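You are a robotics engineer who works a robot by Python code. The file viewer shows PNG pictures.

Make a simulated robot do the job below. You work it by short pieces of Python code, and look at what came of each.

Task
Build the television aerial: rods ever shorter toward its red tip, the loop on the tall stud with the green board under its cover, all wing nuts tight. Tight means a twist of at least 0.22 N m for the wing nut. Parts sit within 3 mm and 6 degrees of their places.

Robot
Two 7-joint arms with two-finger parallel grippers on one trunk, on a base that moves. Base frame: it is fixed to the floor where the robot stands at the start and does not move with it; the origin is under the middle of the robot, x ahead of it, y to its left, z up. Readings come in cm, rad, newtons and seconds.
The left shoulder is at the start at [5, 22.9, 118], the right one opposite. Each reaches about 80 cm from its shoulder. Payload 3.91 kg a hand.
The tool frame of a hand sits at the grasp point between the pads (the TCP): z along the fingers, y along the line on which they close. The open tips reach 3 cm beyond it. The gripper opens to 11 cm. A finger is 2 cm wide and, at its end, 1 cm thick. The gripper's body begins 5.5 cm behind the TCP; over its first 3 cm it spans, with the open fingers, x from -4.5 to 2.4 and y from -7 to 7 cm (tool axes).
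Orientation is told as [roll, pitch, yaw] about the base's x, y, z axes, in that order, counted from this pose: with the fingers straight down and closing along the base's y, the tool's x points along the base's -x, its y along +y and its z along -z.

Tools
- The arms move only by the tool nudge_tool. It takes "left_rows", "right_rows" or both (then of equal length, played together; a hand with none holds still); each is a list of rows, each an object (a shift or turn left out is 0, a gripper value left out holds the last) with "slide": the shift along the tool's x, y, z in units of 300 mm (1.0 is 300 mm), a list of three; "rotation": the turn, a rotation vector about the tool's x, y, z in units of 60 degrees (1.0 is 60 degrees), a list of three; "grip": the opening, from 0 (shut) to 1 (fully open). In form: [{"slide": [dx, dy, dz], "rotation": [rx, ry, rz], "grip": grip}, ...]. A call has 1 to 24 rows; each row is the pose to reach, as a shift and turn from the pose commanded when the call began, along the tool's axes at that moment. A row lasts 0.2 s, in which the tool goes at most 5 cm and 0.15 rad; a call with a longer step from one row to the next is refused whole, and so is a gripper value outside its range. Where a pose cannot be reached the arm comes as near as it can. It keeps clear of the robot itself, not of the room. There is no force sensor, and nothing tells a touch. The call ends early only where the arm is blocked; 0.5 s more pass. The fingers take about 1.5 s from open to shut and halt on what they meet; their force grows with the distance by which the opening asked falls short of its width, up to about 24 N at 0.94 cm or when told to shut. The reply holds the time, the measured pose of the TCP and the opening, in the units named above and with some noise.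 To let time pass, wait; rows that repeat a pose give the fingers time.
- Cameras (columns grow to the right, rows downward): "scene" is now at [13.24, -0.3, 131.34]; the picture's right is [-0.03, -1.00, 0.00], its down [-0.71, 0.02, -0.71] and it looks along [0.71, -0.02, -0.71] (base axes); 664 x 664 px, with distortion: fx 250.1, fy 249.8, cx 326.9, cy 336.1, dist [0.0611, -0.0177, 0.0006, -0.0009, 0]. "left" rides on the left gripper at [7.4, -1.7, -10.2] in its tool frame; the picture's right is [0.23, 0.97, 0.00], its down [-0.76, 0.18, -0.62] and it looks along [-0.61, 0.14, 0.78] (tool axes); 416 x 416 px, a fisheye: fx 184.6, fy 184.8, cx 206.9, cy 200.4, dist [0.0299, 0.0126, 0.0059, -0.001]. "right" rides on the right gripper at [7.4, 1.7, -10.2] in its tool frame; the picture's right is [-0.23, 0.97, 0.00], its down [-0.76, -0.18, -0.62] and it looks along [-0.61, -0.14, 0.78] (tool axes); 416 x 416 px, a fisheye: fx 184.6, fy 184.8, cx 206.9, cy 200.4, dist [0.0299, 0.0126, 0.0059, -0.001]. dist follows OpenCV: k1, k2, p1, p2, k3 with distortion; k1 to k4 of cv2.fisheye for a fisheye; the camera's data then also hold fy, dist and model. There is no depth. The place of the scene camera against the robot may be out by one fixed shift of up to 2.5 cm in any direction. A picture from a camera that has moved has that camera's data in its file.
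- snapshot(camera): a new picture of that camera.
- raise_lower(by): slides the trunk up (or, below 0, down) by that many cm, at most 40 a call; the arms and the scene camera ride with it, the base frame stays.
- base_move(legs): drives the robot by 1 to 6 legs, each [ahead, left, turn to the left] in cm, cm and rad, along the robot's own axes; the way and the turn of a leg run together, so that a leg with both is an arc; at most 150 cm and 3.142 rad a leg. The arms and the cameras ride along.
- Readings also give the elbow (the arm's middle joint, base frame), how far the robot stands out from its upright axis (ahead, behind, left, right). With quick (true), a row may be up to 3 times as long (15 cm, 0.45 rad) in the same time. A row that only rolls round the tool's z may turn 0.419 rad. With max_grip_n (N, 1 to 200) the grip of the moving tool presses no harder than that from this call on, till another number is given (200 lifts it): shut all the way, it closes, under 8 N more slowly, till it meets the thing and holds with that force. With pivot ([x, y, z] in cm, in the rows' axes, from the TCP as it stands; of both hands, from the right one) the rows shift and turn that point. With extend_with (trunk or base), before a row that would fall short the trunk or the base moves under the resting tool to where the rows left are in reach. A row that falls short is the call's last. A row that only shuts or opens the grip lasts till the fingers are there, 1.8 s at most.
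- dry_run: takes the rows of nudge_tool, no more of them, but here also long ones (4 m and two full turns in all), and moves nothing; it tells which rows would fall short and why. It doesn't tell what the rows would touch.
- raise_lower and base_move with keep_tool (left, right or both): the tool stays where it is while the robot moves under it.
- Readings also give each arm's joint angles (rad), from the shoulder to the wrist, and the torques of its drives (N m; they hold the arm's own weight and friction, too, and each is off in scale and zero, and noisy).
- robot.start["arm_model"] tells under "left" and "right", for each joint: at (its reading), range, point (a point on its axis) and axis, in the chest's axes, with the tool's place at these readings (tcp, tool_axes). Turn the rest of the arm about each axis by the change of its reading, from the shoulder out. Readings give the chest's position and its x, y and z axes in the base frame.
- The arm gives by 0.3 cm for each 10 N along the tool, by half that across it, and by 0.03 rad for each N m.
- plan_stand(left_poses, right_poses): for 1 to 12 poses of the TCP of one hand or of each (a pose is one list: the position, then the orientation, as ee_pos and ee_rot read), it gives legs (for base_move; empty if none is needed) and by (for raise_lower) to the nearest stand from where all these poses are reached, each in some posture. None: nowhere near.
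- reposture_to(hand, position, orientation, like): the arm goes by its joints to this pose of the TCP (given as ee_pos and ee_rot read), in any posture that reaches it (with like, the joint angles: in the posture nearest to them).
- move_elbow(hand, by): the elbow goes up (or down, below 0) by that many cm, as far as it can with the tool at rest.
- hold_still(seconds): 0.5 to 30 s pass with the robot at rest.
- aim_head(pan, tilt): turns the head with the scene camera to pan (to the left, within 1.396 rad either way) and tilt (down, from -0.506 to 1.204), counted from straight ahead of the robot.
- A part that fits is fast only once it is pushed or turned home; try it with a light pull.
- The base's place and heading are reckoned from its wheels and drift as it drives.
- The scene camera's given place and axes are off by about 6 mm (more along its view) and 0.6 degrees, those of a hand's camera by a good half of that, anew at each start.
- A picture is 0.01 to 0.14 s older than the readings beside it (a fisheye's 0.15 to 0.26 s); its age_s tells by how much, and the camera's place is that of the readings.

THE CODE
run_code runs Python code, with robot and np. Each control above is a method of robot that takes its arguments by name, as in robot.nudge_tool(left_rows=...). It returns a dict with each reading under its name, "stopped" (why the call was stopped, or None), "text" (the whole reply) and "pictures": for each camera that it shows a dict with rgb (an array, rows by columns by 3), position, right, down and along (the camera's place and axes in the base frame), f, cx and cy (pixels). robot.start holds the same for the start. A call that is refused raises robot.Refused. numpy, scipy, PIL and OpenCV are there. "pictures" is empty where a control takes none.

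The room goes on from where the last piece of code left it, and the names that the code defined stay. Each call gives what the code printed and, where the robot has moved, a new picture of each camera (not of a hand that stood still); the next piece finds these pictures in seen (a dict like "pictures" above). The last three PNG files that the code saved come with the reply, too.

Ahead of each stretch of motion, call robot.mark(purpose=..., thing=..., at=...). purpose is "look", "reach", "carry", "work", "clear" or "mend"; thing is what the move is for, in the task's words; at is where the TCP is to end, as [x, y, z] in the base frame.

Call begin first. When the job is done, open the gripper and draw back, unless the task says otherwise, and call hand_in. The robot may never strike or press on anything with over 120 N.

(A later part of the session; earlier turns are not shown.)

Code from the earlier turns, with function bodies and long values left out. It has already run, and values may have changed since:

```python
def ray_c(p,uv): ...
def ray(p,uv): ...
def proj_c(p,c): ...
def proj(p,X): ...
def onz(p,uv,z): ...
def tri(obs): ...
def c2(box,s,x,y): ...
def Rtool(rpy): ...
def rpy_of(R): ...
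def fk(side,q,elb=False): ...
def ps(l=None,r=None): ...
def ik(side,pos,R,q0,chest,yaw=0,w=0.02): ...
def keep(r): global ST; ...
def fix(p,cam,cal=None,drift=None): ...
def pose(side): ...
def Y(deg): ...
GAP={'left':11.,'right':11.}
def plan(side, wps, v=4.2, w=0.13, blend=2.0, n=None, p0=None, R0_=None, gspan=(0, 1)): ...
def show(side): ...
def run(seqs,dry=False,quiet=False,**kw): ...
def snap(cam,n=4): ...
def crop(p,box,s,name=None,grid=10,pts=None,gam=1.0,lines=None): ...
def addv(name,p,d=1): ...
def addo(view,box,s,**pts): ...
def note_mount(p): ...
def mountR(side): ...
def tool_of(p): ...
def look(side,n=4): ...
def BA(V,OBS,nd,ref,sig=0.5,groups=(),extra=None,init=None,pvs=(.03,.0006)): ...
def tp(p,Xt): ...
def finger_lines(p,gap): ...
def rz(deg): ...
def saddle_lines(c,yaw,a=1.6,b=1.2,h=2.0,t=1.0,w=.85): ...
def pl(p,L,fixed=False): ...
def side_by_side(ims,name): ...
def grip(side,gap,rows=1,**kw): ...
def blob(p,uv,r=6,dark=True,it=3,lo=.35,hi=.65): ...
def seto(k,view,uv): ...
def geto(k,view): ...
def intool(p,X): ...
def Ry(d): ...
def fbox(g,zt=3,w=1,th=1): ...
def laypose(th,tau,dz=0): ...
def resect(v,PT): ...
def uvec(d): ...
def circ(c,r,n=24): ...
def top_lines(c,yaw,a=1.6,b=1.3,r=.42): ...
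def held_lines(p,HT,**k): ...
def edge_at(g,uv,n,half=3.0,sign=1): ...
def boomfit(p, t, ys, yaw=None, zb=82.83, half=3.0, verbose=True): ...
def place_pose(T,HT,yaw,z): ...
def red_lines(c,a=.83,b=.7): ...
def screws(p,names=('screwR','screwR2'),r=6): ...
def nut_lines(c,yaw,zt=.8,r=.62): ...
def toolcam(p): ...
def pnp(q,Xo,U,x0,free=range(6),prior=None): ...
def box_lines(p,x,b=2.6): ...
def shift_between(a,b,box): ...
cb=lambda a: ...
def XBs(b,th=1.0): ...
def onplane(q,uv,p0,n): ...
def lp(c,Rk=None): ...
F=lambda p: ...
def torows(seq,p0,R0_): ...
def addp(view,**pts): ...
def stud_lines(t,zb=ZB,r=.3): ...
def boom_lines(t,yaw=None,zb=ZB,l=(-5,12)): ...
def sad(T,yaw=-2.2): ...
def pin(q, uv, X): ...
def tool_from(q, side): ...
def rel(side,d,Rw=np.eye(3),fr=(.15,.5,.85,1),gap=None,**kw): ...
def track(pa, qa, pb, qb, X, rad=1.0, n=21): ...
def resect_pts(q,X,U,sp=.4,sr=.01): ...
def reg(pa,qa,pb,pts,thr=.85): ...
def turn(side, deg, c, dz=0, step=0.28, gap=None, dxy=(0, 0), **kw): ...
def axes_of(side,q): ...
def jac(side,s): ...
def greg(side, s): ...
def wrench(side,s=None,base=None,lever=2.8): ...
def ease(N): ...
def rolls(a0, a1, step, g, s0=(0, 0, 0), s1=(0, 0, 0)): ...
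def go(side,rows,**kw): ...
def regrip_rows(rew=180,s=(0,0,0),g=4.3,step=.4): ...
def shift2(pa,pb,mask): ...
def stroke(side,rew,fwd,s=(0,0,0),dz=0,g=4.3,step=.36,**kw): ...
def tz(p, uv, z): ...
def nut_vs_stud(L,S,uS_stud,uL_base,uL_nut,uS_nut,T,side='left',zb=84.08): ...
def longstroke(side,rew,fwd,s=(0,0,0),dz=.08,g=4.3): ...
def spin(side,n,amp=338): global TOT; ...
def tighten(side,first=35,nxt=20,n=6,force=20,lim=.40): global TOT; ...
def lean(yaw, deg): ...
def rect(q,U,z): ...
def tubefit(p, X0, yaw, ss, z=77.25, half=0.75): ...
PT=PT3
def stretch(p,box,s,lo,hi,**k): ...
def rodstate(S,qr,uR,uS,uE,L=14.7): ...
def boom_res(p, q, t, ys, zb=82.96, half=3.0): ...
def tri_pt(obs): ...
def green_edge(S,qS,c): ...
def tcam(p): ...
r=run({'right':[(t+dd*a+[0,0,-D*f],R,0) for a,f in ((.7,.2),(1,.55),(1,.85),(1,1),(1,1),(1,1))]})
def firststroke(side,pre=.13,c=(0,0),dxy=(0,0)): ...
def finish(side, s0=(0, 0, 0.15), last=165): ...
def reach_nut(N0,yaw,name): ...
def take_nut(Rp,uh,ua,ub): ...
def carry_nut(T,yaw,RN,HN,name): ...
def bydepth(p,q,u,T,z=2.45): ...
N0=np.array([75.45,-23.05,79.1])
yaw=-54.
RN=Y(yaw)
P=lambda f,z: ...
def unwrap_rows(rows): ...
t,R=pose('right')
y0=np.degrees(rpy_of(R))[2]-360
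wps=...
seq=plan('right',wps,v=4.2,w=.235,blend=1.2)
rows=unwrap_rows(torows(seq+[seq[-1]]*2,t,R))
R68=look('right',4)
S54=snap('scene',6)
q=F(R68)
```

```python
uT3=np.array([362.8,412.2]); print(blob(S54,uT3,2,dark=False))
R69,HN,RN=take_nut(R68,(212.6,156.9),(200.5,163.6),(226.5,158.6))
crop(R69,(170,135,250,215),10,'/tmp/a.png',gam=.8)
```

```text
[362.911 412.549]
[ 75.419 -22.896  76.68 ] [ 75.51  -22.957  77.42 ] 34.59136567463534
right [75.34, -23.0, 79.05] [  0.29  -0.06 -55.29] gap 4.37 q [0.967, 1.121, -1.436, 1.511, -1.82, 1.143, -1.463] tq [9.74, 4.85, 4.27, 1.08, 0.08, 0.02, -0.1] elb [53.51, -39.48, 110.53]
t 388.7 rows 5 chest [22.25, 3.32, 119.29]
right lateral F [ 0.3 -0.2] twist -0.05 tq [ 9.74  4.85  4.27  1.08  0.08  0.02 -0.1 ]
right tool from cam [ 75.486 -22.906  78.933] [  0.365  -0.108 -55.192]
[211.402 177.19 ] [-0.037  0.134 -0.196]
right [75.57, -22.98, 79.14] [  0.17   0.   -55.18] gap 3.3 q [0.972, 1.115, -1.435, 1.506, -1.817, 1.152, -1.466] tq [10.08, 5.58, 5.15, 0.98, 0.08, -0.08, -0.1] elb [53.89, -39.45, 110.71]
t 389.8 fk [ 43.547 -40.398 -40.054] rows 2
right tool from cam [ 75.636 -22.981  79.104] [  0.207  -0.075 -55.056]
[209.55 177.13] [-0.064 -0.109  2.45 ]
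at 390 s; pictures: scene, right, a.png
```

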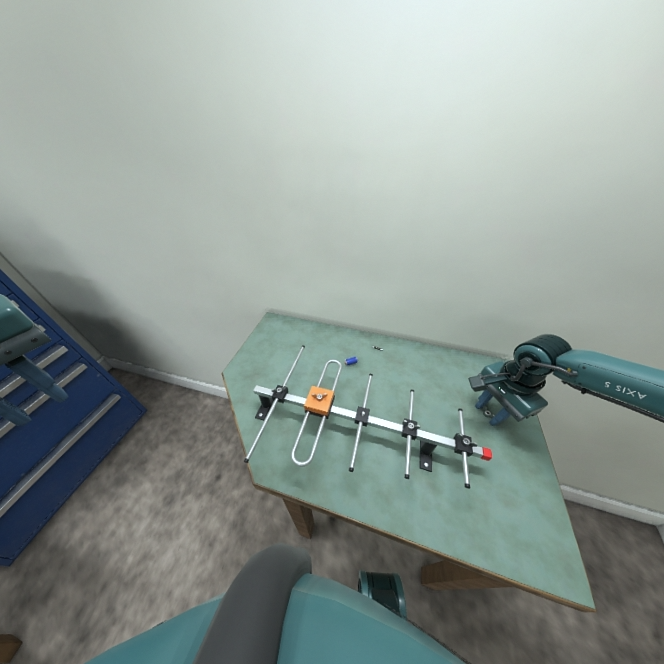

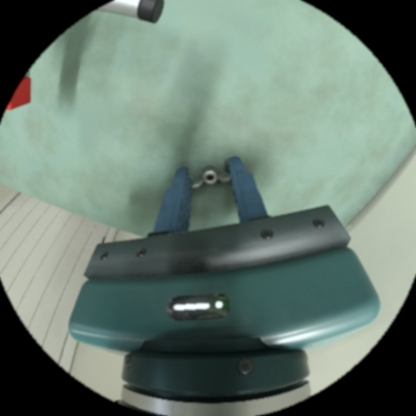

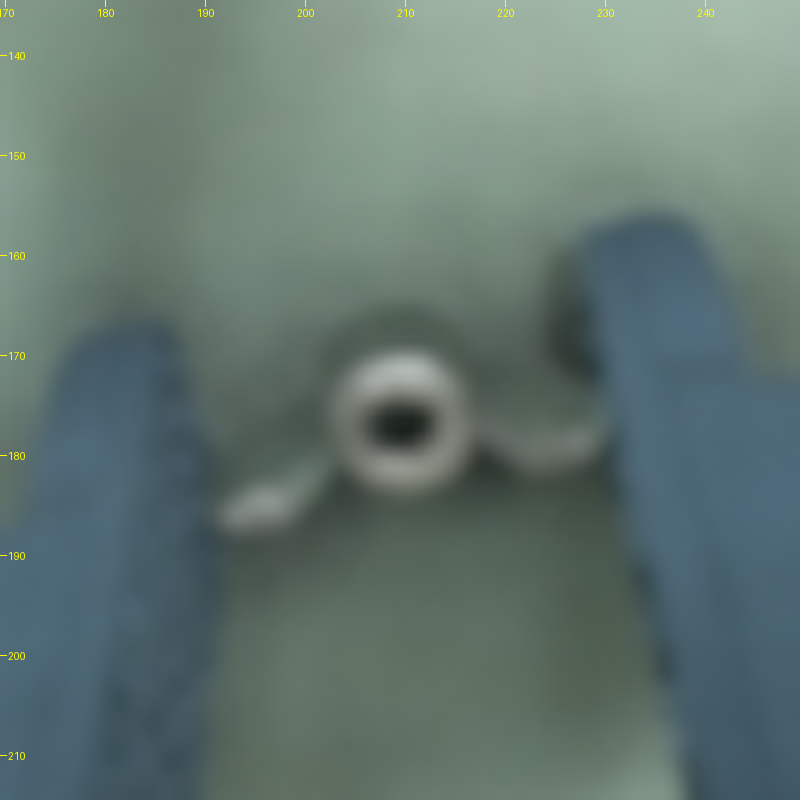

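```python
T=PT['t3']
carry_nut(T+[.06,-.12,0],48.,RN,HN,'wing nut')
R70=look('right',4); S55=snap('scene',6)
q=F(R70); 
crop(R70,(170,125,250,205),10,'/tmp/a.png',gam=.8)
crop(S55,(340,390,385,435),18,'/tmp/b.png')
crop(R70,(0,0,416,260),3,'/tmp/c.png',grid=20,pts=[proj(q,PT[k]) for k in ('t1','t2','t3','t4','t5','screwR','screwR2')])
```

```text
[[ 75.6 -22.9  80.  -55.1]
 [ 75.4 -22.7  82.7 -55.3]
 [ 74.8 -21.2  85.8 -49.9]
 [ 73.9 -19.   88.5 -41.1]
 [ 72.8 -16.4  90.6 -31.5]
 [ 71.4 -13.1  91.1 -19.4]
 [ 69.9  -9.7  91.5  -7.4]
 [ 68.5  -6.4  91.9   4.7]
 [ 67.1  -3.1  91.8  16.6]
 [ 65.6   0.3  91.6  28.5]
 [ 64.2   3.6  91.2  40.4]
 [ 63.5   5.1  89.5  46.4]
 [ 63.4   5.5  88.7  48. ]]
right [63.38, 5.54, 88.57] [ 0.46  0.06 47.61] gap 3.3 q [1.213, 0.578, -1.525, 1.881, -1.899, 1.515, -2.381] tq [12.8, 1.0, 5.35, 1.91, 0.02, -0.01, 0.0] elb [62.22, -24.69, 109.67]
t 392.9 rows 15 chest [22.29, 3.3, 119.32]
right tool from cam [63.44   5.543 88.64 ] [ 0.366 -0.005 47.631]
at 393 s; pictures: scene, right, a.png, b.png, c.png
```

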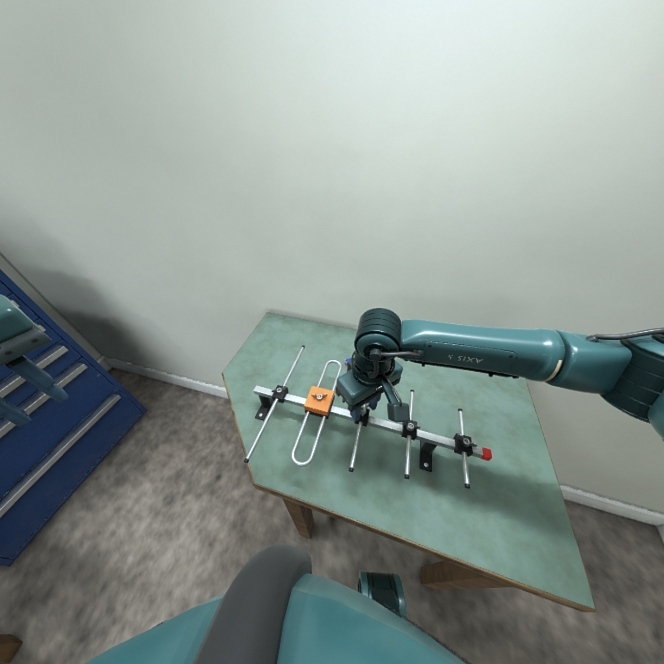

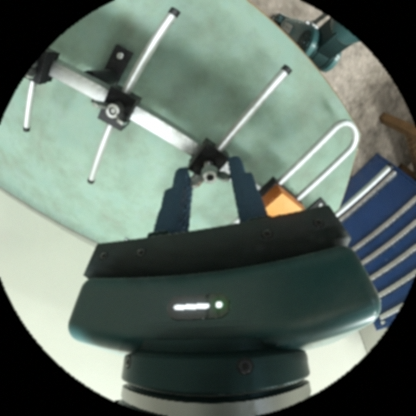

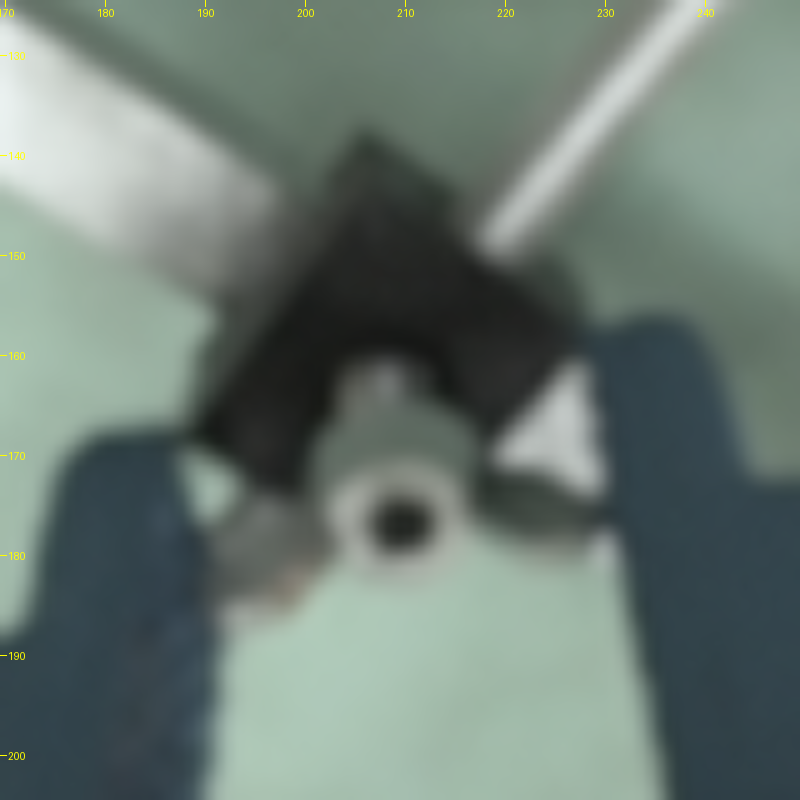

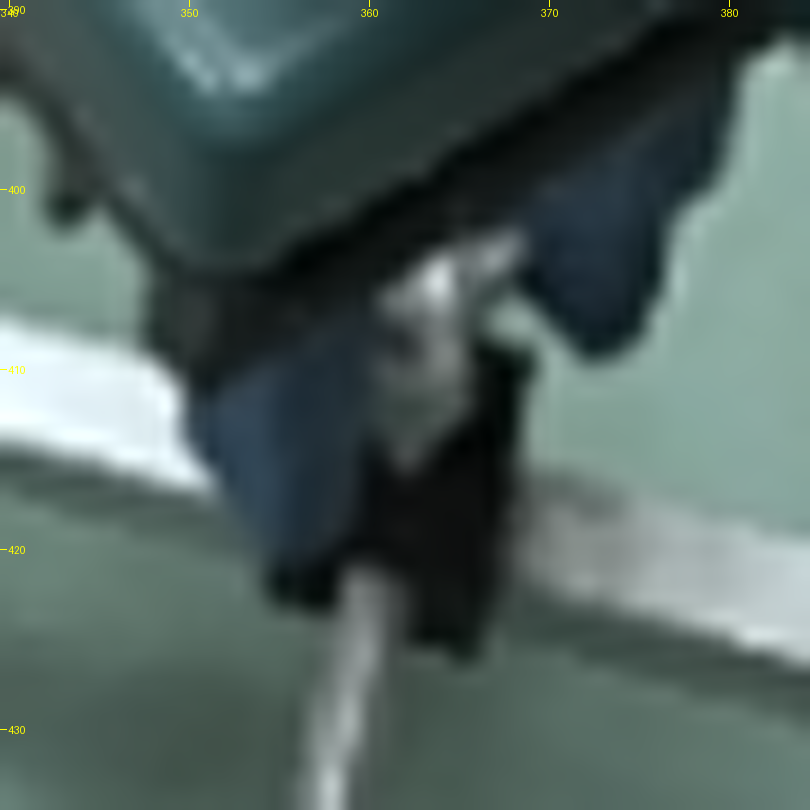

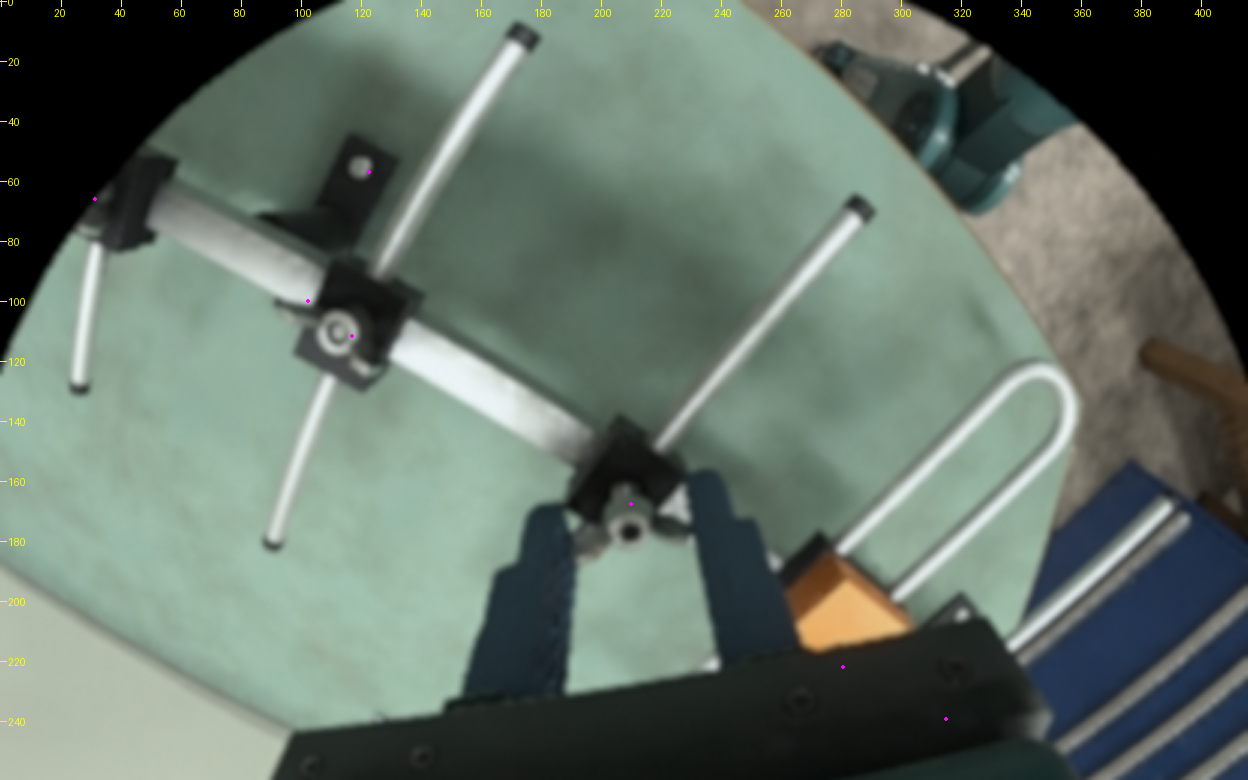

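```python
u4=blob(R70,(112.3,110.3),7,dark=False); us=blob(R70,(119.3,55.3),5,dark=False); print(u4,us)
ca,sa=np.cos(np.radians(-1.81)),np.sin(np.radians(-1.81)); ex=np.array([ca,sa,0]); ey=np.array([-sa,ca,0])
C3=[np.r_[T[:2],84.08]+ex*i*1.58+ey*j*1.25 for i,j in ((1,-1),(-1,-1),(-1,1),(1,1))]
q=F(R70); print([proj(q,c).round(1) for c in C3])
q70=resect_pts(q,[PT['t4']+[0,0,.19],PT['screwR'],C3[0],C3[1],C3[2]],[u4,us,(188.3,168),(205.7,143),(227.7,158.7)])
L=[[proj(q70,c) for c in C3+C3[:1]]]+[[proj(q70,np.r_[T[:2],z]+.3*np.array([np.cos(a),np.sin(a),0])) for a in np.linspace(0,6.29,20)] for z in (84.08,84.67)]
crop(R70,(180,130,240,190),14,'/tmp/a.png',gam=.5,lines=L)
crop(R70,(180,130,240,190),14,'/tmp/b.png',gam=.5)
uL=blob(R70,(209.5,176.8),4); print(uL)
e=bydepth(R70,q70,uL,T)
print(shift_between(S54,S55,(395,415,480,495)))
qs=pin(F(S54),uT3,T)
for u in ((361.8,408.7),(362.4,408.6)):
    print(onz(qs,u,T[2]+e[2])-T, tri([(q70,uL),(qs,np.array(u))])[0]-T)
```

```text
[112.275 111.379] [119.931  55.298]
[array([189.1, 169.7]), array([208.7, 144.4]), array([230.6, 159.3]), array([210.3, 182.5])]
resect [-0.223  0.237 -0.116  0.004 -0.012 -0.001] res [ 0.2 -0.1 -0.1  0.  -2.   0.6  0.   0.1  0.2 -0.6]
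[209.7   176.931]
hub top - stud top [0.028 0.307 1.499] HN [-0.048 -0.092  2.45 ]
(array([-0.079,  0.162], dtype=float32), 0.8122274213307281)
[-0.123  0.328  1.499] [0.025 0.336 1.365]
[-0.07   0.214  1.499] [-0.122  0.222  1.689]
at 393 s; pictures: a.png, b.png
```

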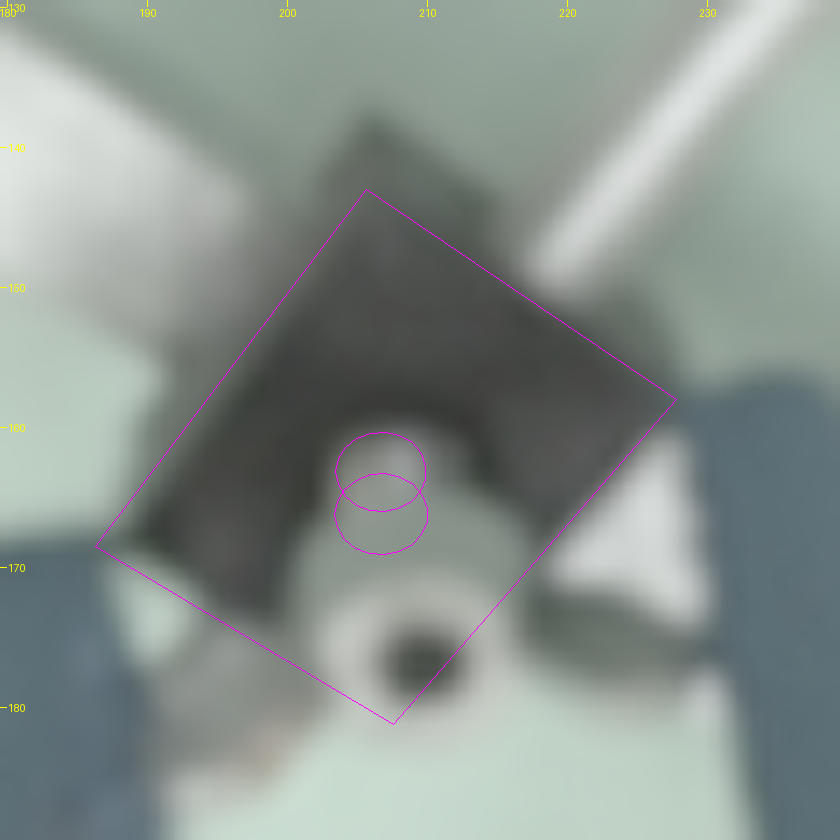

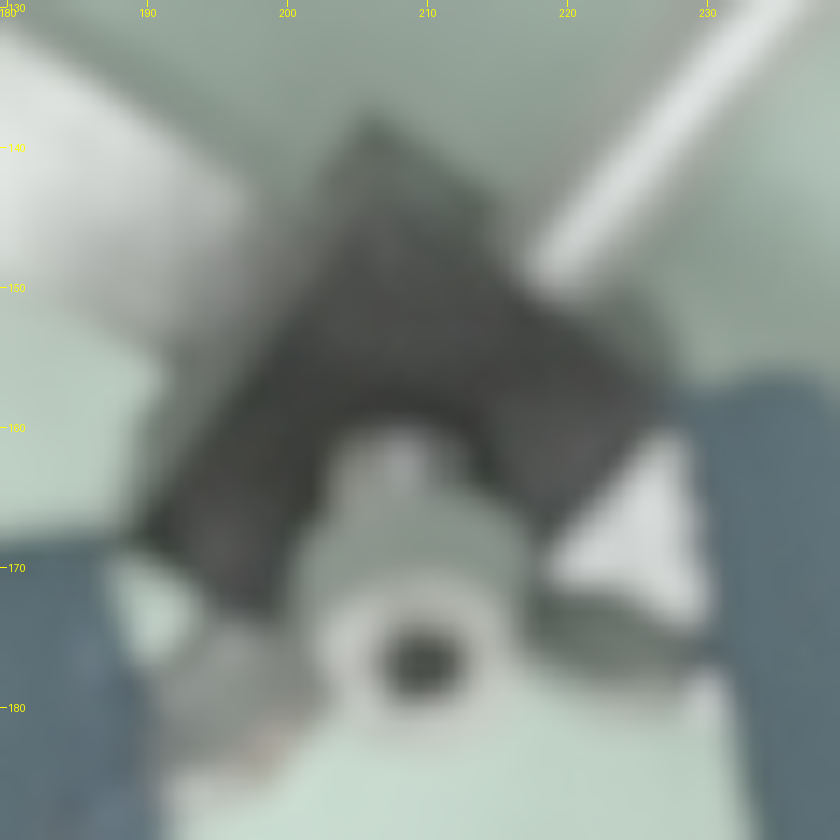

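```python
t,R=pose('right'); d=np.array([0,-.30,-.88]); s=d@R
rows=[{'slide':(np.array([s[0]*f,s[1]*f,s[2]*g])/30).tolist(),'rotation':[0,0,0],'grip':0.} for f,g in ((.8,.2),(1,.5),(1,.8),(1,1),(1,1))]
go('right',rows); wrench('right')
R71=look('right',4); S56=snap('scene',6)
pts3=[(PT['t4']+[0,0,.19],1.4),(PT['screwR'],1.1),(np.r_[T[:2],84.08]+ex*-1.58-ey*1.25,.9),(np.r_[T[:2],84.08]+ex*-1.58+ey*.6,.9),(np.r_[T[:2],83.6]+ex*-10.8,1.1),(np.r_[PT['t4'][:2],83.6]+ex*9,1.1),(np.r_[PT['t4'][:2],83.6]-ex*9,1.1),(np.array([51.3,15.3,83.9]),1.8)]
q71=reg(R70,q70,R71,pts3); uL=blob(R71,(209.6,177),4); print(uL); e=bydepth(R71,q71,uL,T)
crop(R71,(180,135,240,195),14,'/tmp/a.png',gam=.5,lines=[[proj(q71,c) for c in C3+C3[:1]]])
crop(S56,(340,390,385,435),18,'/tmp/b.png',pts=[proj(qs,T+[0,0,.6])])
```

```text
right [63.39, 5.39, 87.79] [ 0.17  0.06 47.9 ] gap 3.3 q [1.203, 0.578, -1.536, 1.873, -1.911, 1.504, -2.388] tq [12.57, 0.17, 5.24, 1.74, -0.02, 0.03, -0.05] elb [62.36, -24.47, 109.63]
t 394.0 fk [ 39.984  -9.84  -31.335] rows 5
right lateral F [-0.1  0.1] twist 0.0 tq [12.57  0.17  5.24  1.74 -0.02  0.03 -0.05]
right tool from cam [63.533  5.449 87.849] [ 0.154  0.123 47.894]
resect [-0.326  0.197  0.072  0.003 -0.012 -0.002] res [-0.1  0.1  0.1  0.3  0.1  0.   0.1 -0.1 -0.5  0.1 -0.1 -0.1  0.  -1.3 -0.   0.1]
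[209.807 176.8  ]
hub top - stud top [0.004 0.137 0.887] HN [-0.037 -0.081  2.45 ]
at 394 s; pictures: scene, right, a.png, b.png
```

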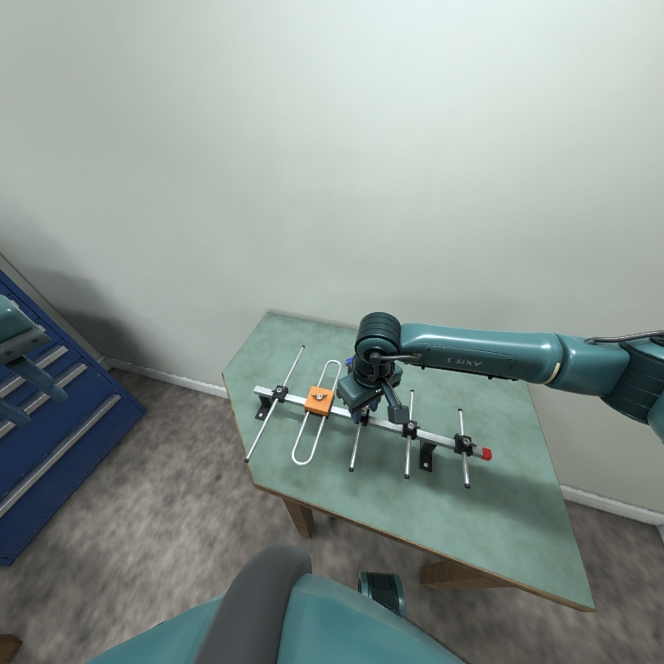

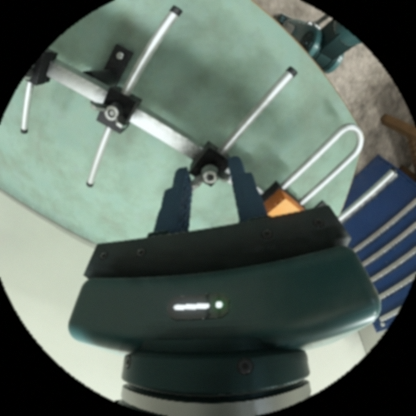

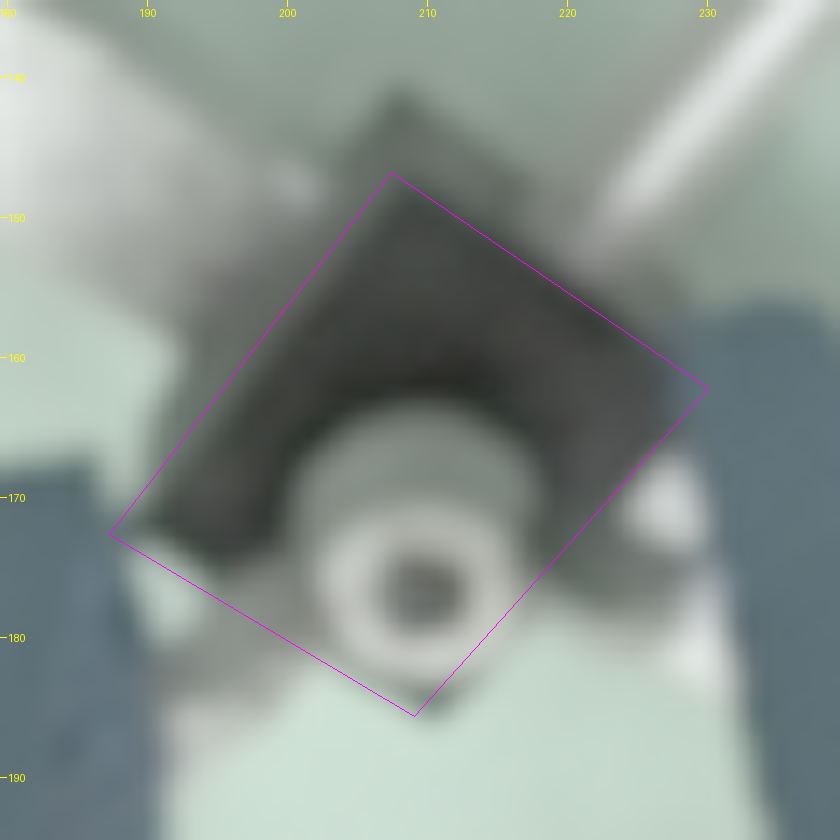

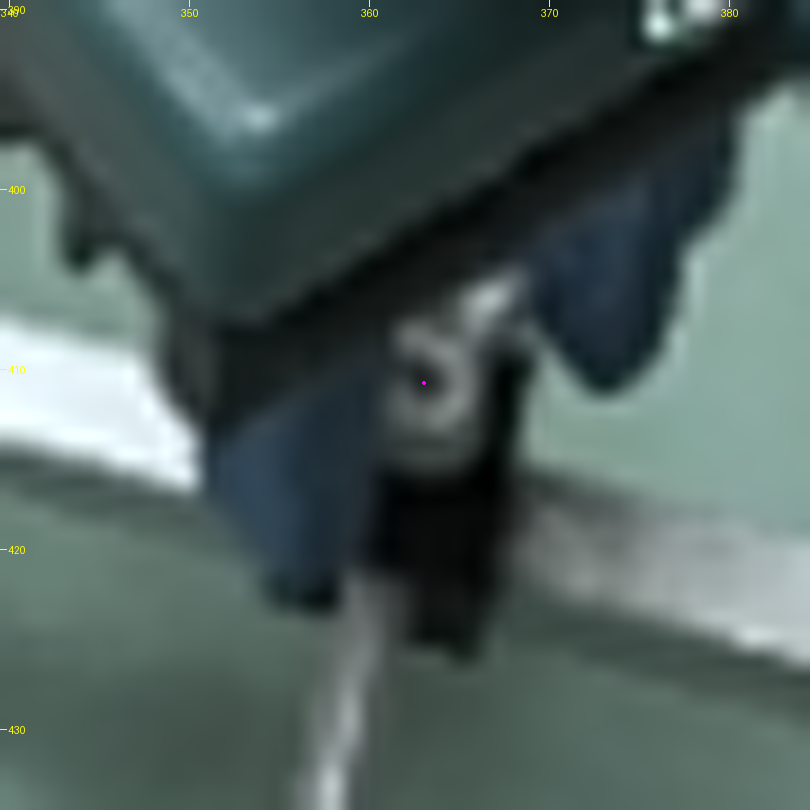

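```python
robot.mark(purpose='work',thing='wing nut',at=[float(T[0]),float(T[1]),float(T[2]+2.75)])
t,R=pose('right'); dxy=(np.array([-.02,-.04,0])@R)[:2]
TOT=firststroke('right',pre=.2,c=(-.04,0),dxy=dxy); print(TOT)
R72=look('right',4); uL=blob(R72,(210,177),4); print(uL,tz(R72,uL,2.45))
crop(R72,(180,140,240,205),13,'/tmp/a.png',gam=.7)
```

```text
right [63.47, 5.31, 87.6] [ -0.06  -0.11 102.16] gap 3.3 q [0.799, 0.483, -1.051, 1.878, -2.197, 1.827, 2.773] tq [10.48, 0.15, 3.31, 3.96, 0.7, 0.63, 0.02] elb [57.4, -23.49, 100.19]
t 398.4 fk [ 39.987  -9.908 -31.384] rows 19
right lateral F [3.7 2.3] twist 0.07 tq [10.48  0.15  3.31  3.96  0.7   0.63  0.02]
305.2719132457026
right tool from cam [63.547  5.431 87.566] [ -0.175  -0.162 102.234]
[209.38 176.54] [-0.004 -0.11   2.45 ]
at 398 s; pictures: scene, right, a.png
```

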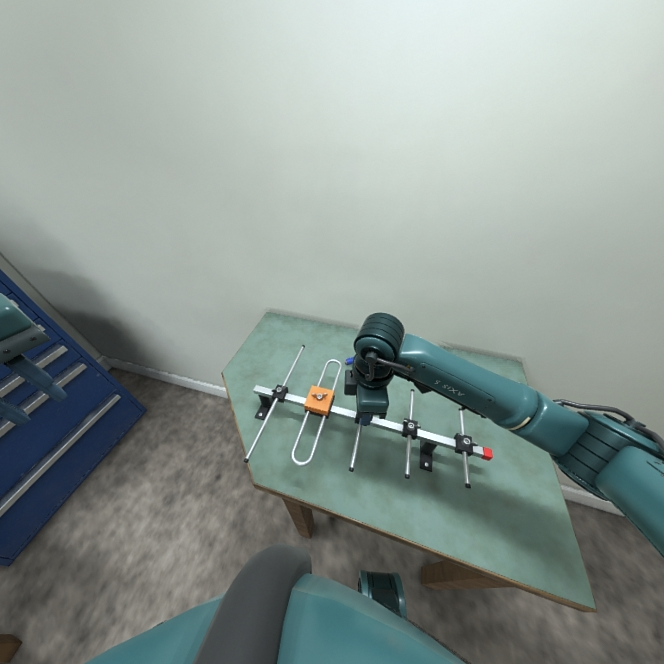

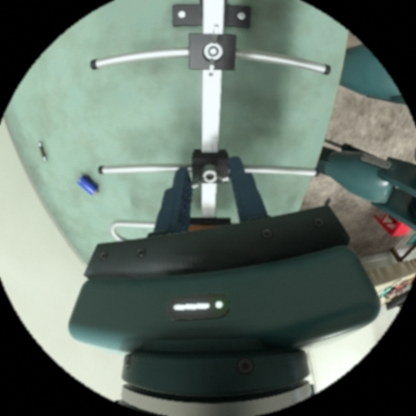

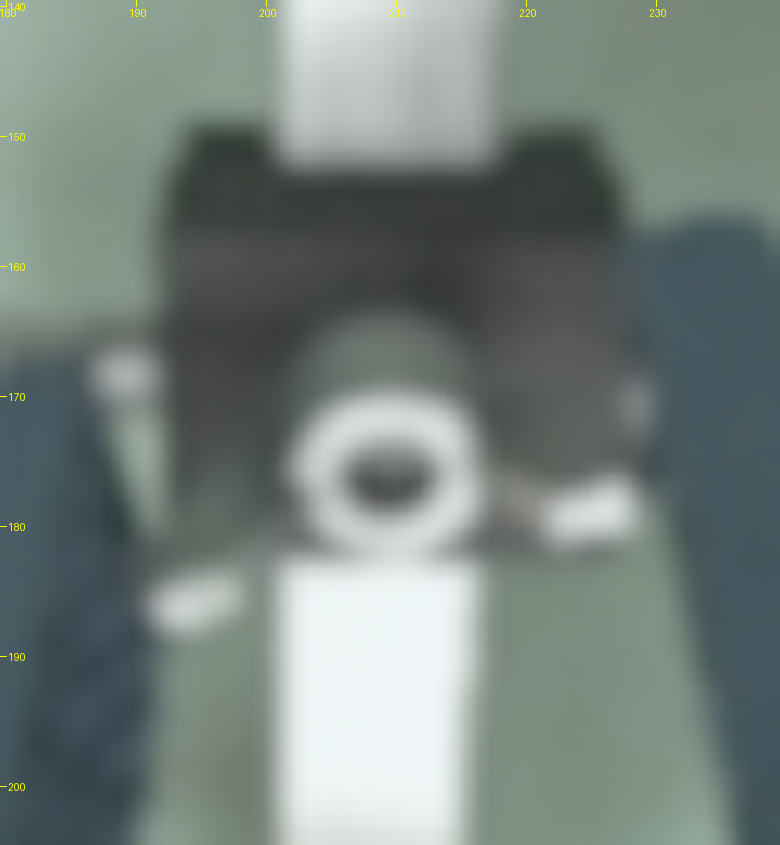

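```python
go('right',regrip_rows(295,(-.03,-.06,.1),4.3,.41),quick=True); wrench('right')
assert ST['right_finger_gap']<1.5
go('right',rolls(0,295,.38,0)); wrench('right')
R73=look('right',4); crop(R73,(180,140,240,205),13,'/tmp/a.png',gam=.7)
```

```text
right [63.31, 5.32, 87.55] [ 0.11  0.06 37.53] gap 1.36 q [1.306, 0.574, -1.663, 1.869, -1.855, 1.414, -2.178] tq [12.79, 0.62, 5.05, 1.66, -0.05, -0.16, -0.03] elb [63.14, -23.99, 111.74]
t 403.3 fk [ 40.082  -9.831 -31.493] rows 17
right lateral F [-0.2 -0.7] twist 0.02 tq [12.79  0.62  5.05  1.66 -0.05 -0.16 -0.03]
right [63.44, 5.42, 87.56] [ -0.34  -0.17 102.5 ] gap 1.34 q [0.813, 0.487, -1.075, 1.874, -2.192, 1.808, 2.78] tq [9.66, 0.8, 3.04, 3.37, 0.4, 0.19, 0.03] elb [57.65, -23.24, 100.47]
t 406.9 fk [ 40.051  -9.765 -31.59 ] rows 16
right lateral F [2.  0.6] twist 0.08 tq [9.66 0.8  3.04 3.37 0.4  0.19 0.03]
right tool from cam [63.6    5.486 87.467] [ -0.396  -0.193 102.492]
at 407 s; pictures: scene, right, a.png
```

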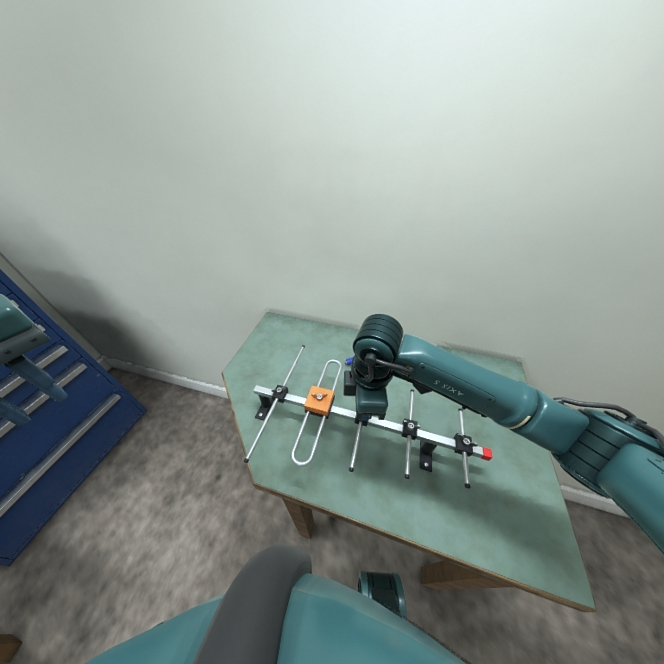

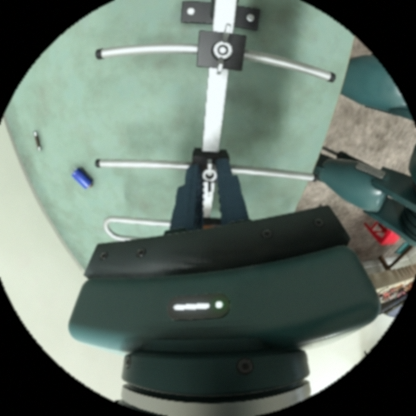

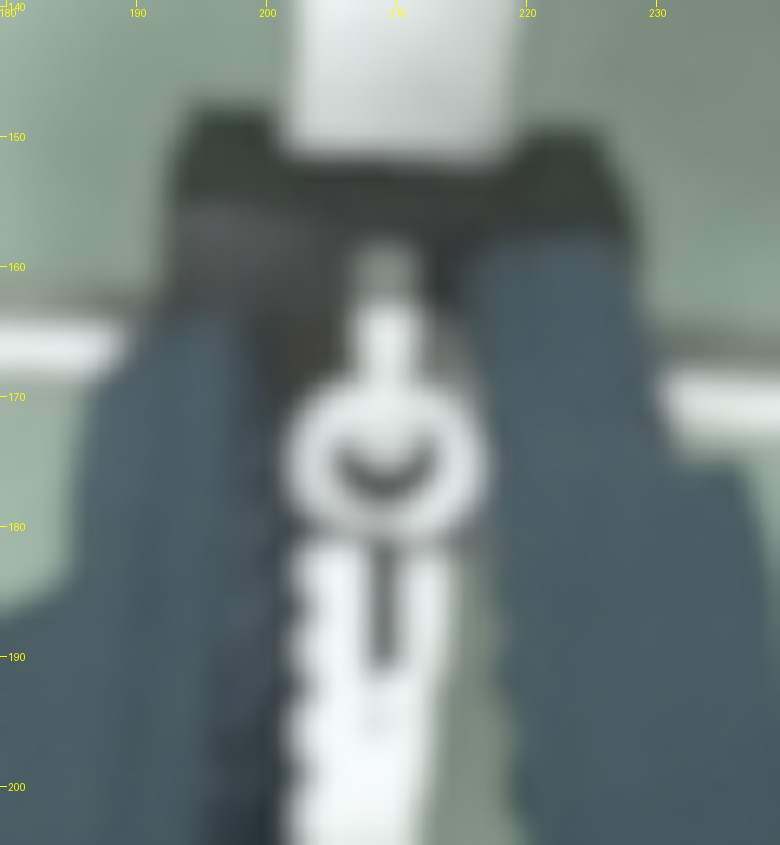

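```python
print(robot.dry_run(right_rows=regrip_rows(338,(0,0,.13),4.3,.41))['text'])
finish('right',s0=(0,0,.13),last=188)
R74=look('right',4); crop(R74,(180,140,240,205),13,'/tmp/a.png',gam=.7)
```

```text
every row is in reach
right [63.45, 5.37, 87.37] [-0.23  0.   80.21] gap 1.36 q [1.36, 0.567, -1.735, 1.871, -1.833, 1.363, -2.908] tq [12.5, -1.03, 4.95, 2.54, 0.5, -0.21, 0.0] elb [63.32, -23.86, 113.1]
t 412.4 fk [ 40.045  -9.833 -31.697] rows 19
right [63.48, 5.36, 87.41] [ -0.23   0.29 101.99] gap 1.31 q [0.805, 0.48, -1.07, 1.868, -2.203, 1.819, 2.78] tq [9.44, -1.1, 3.34, 3.57, 0.48, -0.24, 0.02] elb [57.47, -23.27, 100.09]
t 416.2 fk [ 40.031  -9.815 -31.788] rows 17
right lateral F [ 2.1 -1.4] twist 0.07 tq [ 9.44 -1.1   3.34  3.57  0.48 -0.24  0.02]
right [63.48, 5.34, 87.34] [ 0.17  0.11 80.62] gap 1.32 q [1.356, 0.567, -1.733, 1.864, -1.827, 1.363, -2.92] tq [12.76, -0.47, 5.22, 2.55, 0.53, -0.39, -0.01] elb [63.34, -23.79, 113.28]
t 422.3 fk [ 40.059  -9.877 -31.827] rows 19
right [63.59, 5.47, 87.3] [ -0.06   0.   102.44] gap 1.34 q [0.824, 0.492, -1.091, 1.869, -2.18, 1.801, 2.786] tq [11.52, 0.52, 4.4, 3.56, 0.42, 0.69, 0.01] elb [57.7, -23.59, 100.62]
t 426.1 fk [ 40.013  -9.86  -31.735] rows 17
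right lateral F [2.4 2.9] twist 0.06 tq [11.52  0.52  4.4   3.56  0.42  0.69  0.01]
right [63.56, 5.32, 87.32] [ 0.11 -0.06 80.62] gap 1.33 q [1.361, 0.569, -1.738, 1.869, -1.824, 1.36, -2.916] tq [12.56, -1.37, 4.77, 2.22, 0.54, -0.26, 0.01] elb [63.51, -24.28, 113.14]
t 432.0 fk [ 39.955  -9.912 -31.77 ] rows 19
right [63.5, 5.62, 87.25] [   0.17    0.17 -106.86] gap 1.35 q [1.105, 0.567, -1.438, 1.866, -1.984, 1.562, 0.284] tq [12.48, 1.73, 5.49, 1.38, 0.15, 0.75, 0.44] elb [61.58, -24.42, 107.18]
t 435.0 fk [ 40.069  -9.707 -31.938] rows 13
right lateral F [0.7 3.4] twist 0.49 tq [12.48  1.73  5.49  1.38  0.15  0.75  0.44]
right tool from cam [63.629  5.487 87.337] [   0.297    0.107 -106.817]
at 435 s; pictures: scene, right, a.png
```

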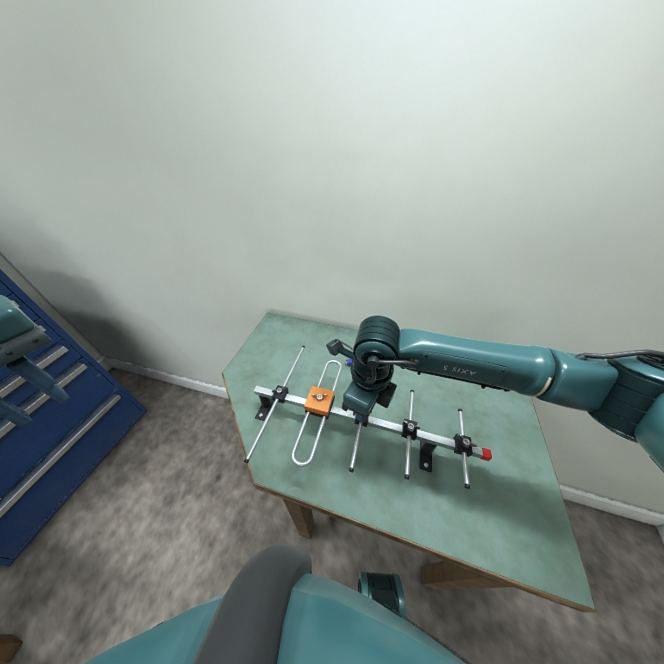

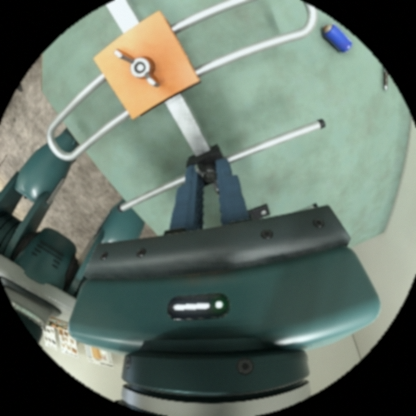

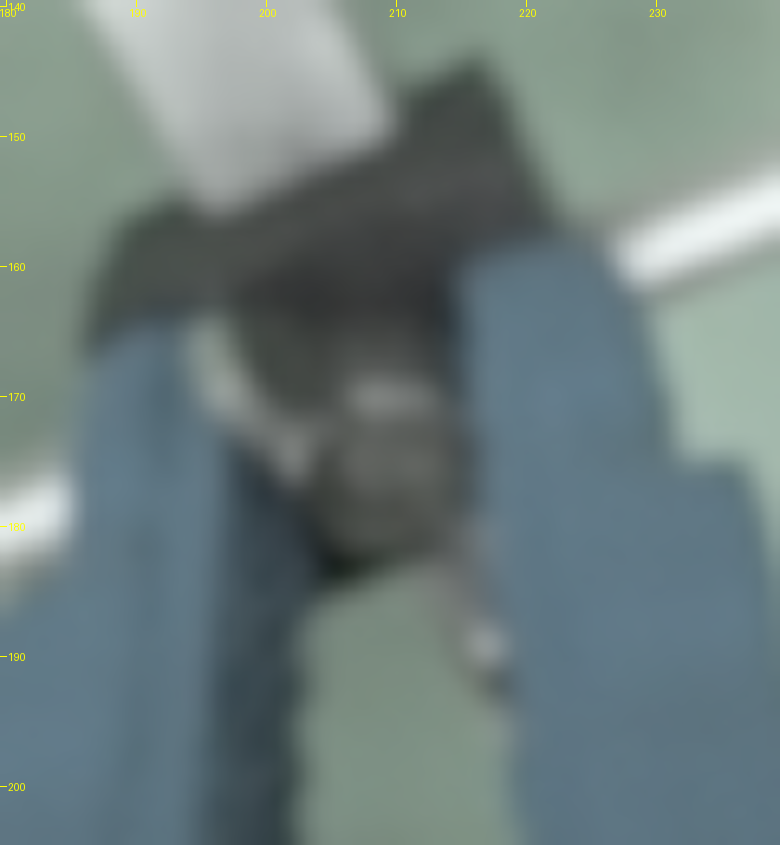

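```python
robot.mark(purpose='clear',thing='wing nut',at=[54.,-24.,104.])
grip('right',2.6,max_grip_n=200)
t,R=pose('right')
seq=plan('right',[(np.r_[t[:2],92.5],R,3.2),(np.array([61.,-4.,100.]),Y(-100),6),(np.array([54.,-24.,104.]),Y(-85),8)],v=4.0,blend=1.6)
print(np.array([np.r_[s[0],np.degrees(rpy_of(s[1]))[2],s[2]] for s in seq]).round(1))
r=run({'right':seq},dry=True); assert 'every row' in r['text']
run({'right':seq+[seq[-1]]})
R75=look('right',4); S57=snap('scene',8)
crop(S57,(230,325,510,505),4.5,'/tmp/a.png',grid=20)
crop(R75,(0,0,416,280),3,'/tmp/b.png',grid=20)
```

```text
right [63.52, 5.46, 87.43] [  -0.06    0.   -107.43] gap 2.53 q [1.103, 0.567, -1.438, 1.866, -1.981, 1.566, 0.295] tq [12.65, 0.26, 5.21, 2.01, 0.08, -0.02, -0.1] elb [60.94, -24.69, 107.33]
[[  63.5    5.5   88.4 -107.4    2.7]
 [  63.5    5.3   91.2 -107.4    3.1]
 [  63.     3.3   94.1 -105.8    3.8]
 [  62.2    0.4   96.5 -103.4    4.7]
 [  61.4   -2.6   98.9 -101.1    5.6]
 [  60.3   -5.9  100.4  -98.6    6.2]
 [  59.1   -9.5  101.1  -95.8    6.6]
 [  57.8  -13.2  101.8  -93.1    6.9]
 [  56.5  -16.8  102.6  -90.4    7.3]
 [  55.3  -20.4  103.3  -87.7    7.6]
 [  54.3  -23.1  103.8  -85.7    7.9]
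 [  54.   -24.   104.   -85.     8. ]]
12 right hand would fall short: row 10, 11, 12 (row 10: joint 4 at its end (1 is at the shoulder); short by 2.0 cm and 0.017 rad; the last pose is in reach with the trunk moved by -5.0 cm; with extend_with the robot looks for a place from which the rows are in reach)
Traceback (most recent call last):
  File "code216", line 6, in <module>
    r=run({'right':seq},dry=True); assert 'every row' in r['text']
                                          ^^^^^^^^^^^^^^^^^^^^^^^^
AssertionError
at 436 s; pictures: scene, right
```

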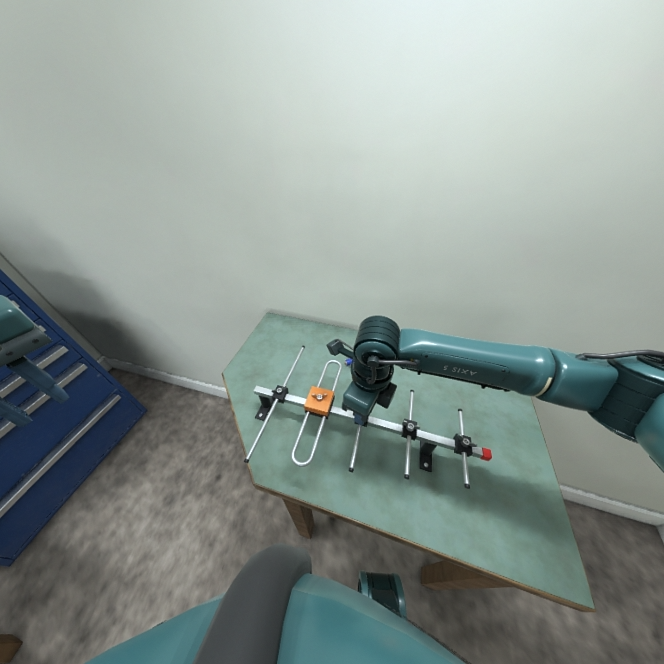

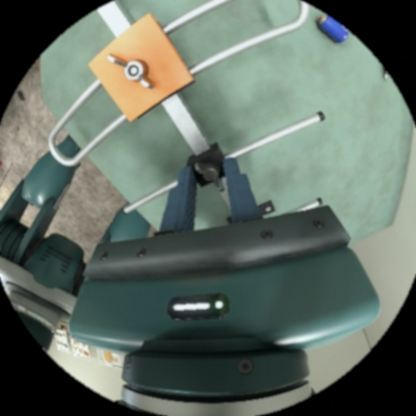

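```python
robot.mark(purpose='clear',thing='wing nut',at=[61.,-25.,102.])
t,R=pose('right')
seq=plan('right',[(np.r_[t[:2],92.5],R,3.2),(np.array([63.,-4.,99.]),Y(-102),6),(np.array([61.,-25.,102.]),Y(-92),8)],v=4.0,blend=1.6)
r=run({'right':seq},dry=True); assert 'every row' in r['text']
run({'right':seq+[seq[-1]]})
R75=look('right',4); S57=snap('scene',8)
crop(S57,(230,325,510,505),4.5,'/tmp/a.png',grid=20)
crop(R75,(0,0,416,280),3,'/tmp/b.png',grid=20)
```

```text
12 every row is in reach
right [60.83, -24.98, 101.96] [  0.17   0.06 -92.02] gap 7.99 q [1.203, 1.705, -1.152, 2.313, -1.503, 1.576, -0.63] tq [3.79, 3.37, 4.5, -0.12, -0.03, -0.04, -0.02] elb [40.39, -47.49, 120.77]
t 438.7 rows 13 chest [22.33, 3.36, 119.02]
right tool from cam [ 60.835 -24.98  101.939] [  0.191  -0.117 -91.932]
at 439 s; pictures: scene, right, a.png, b.png
```

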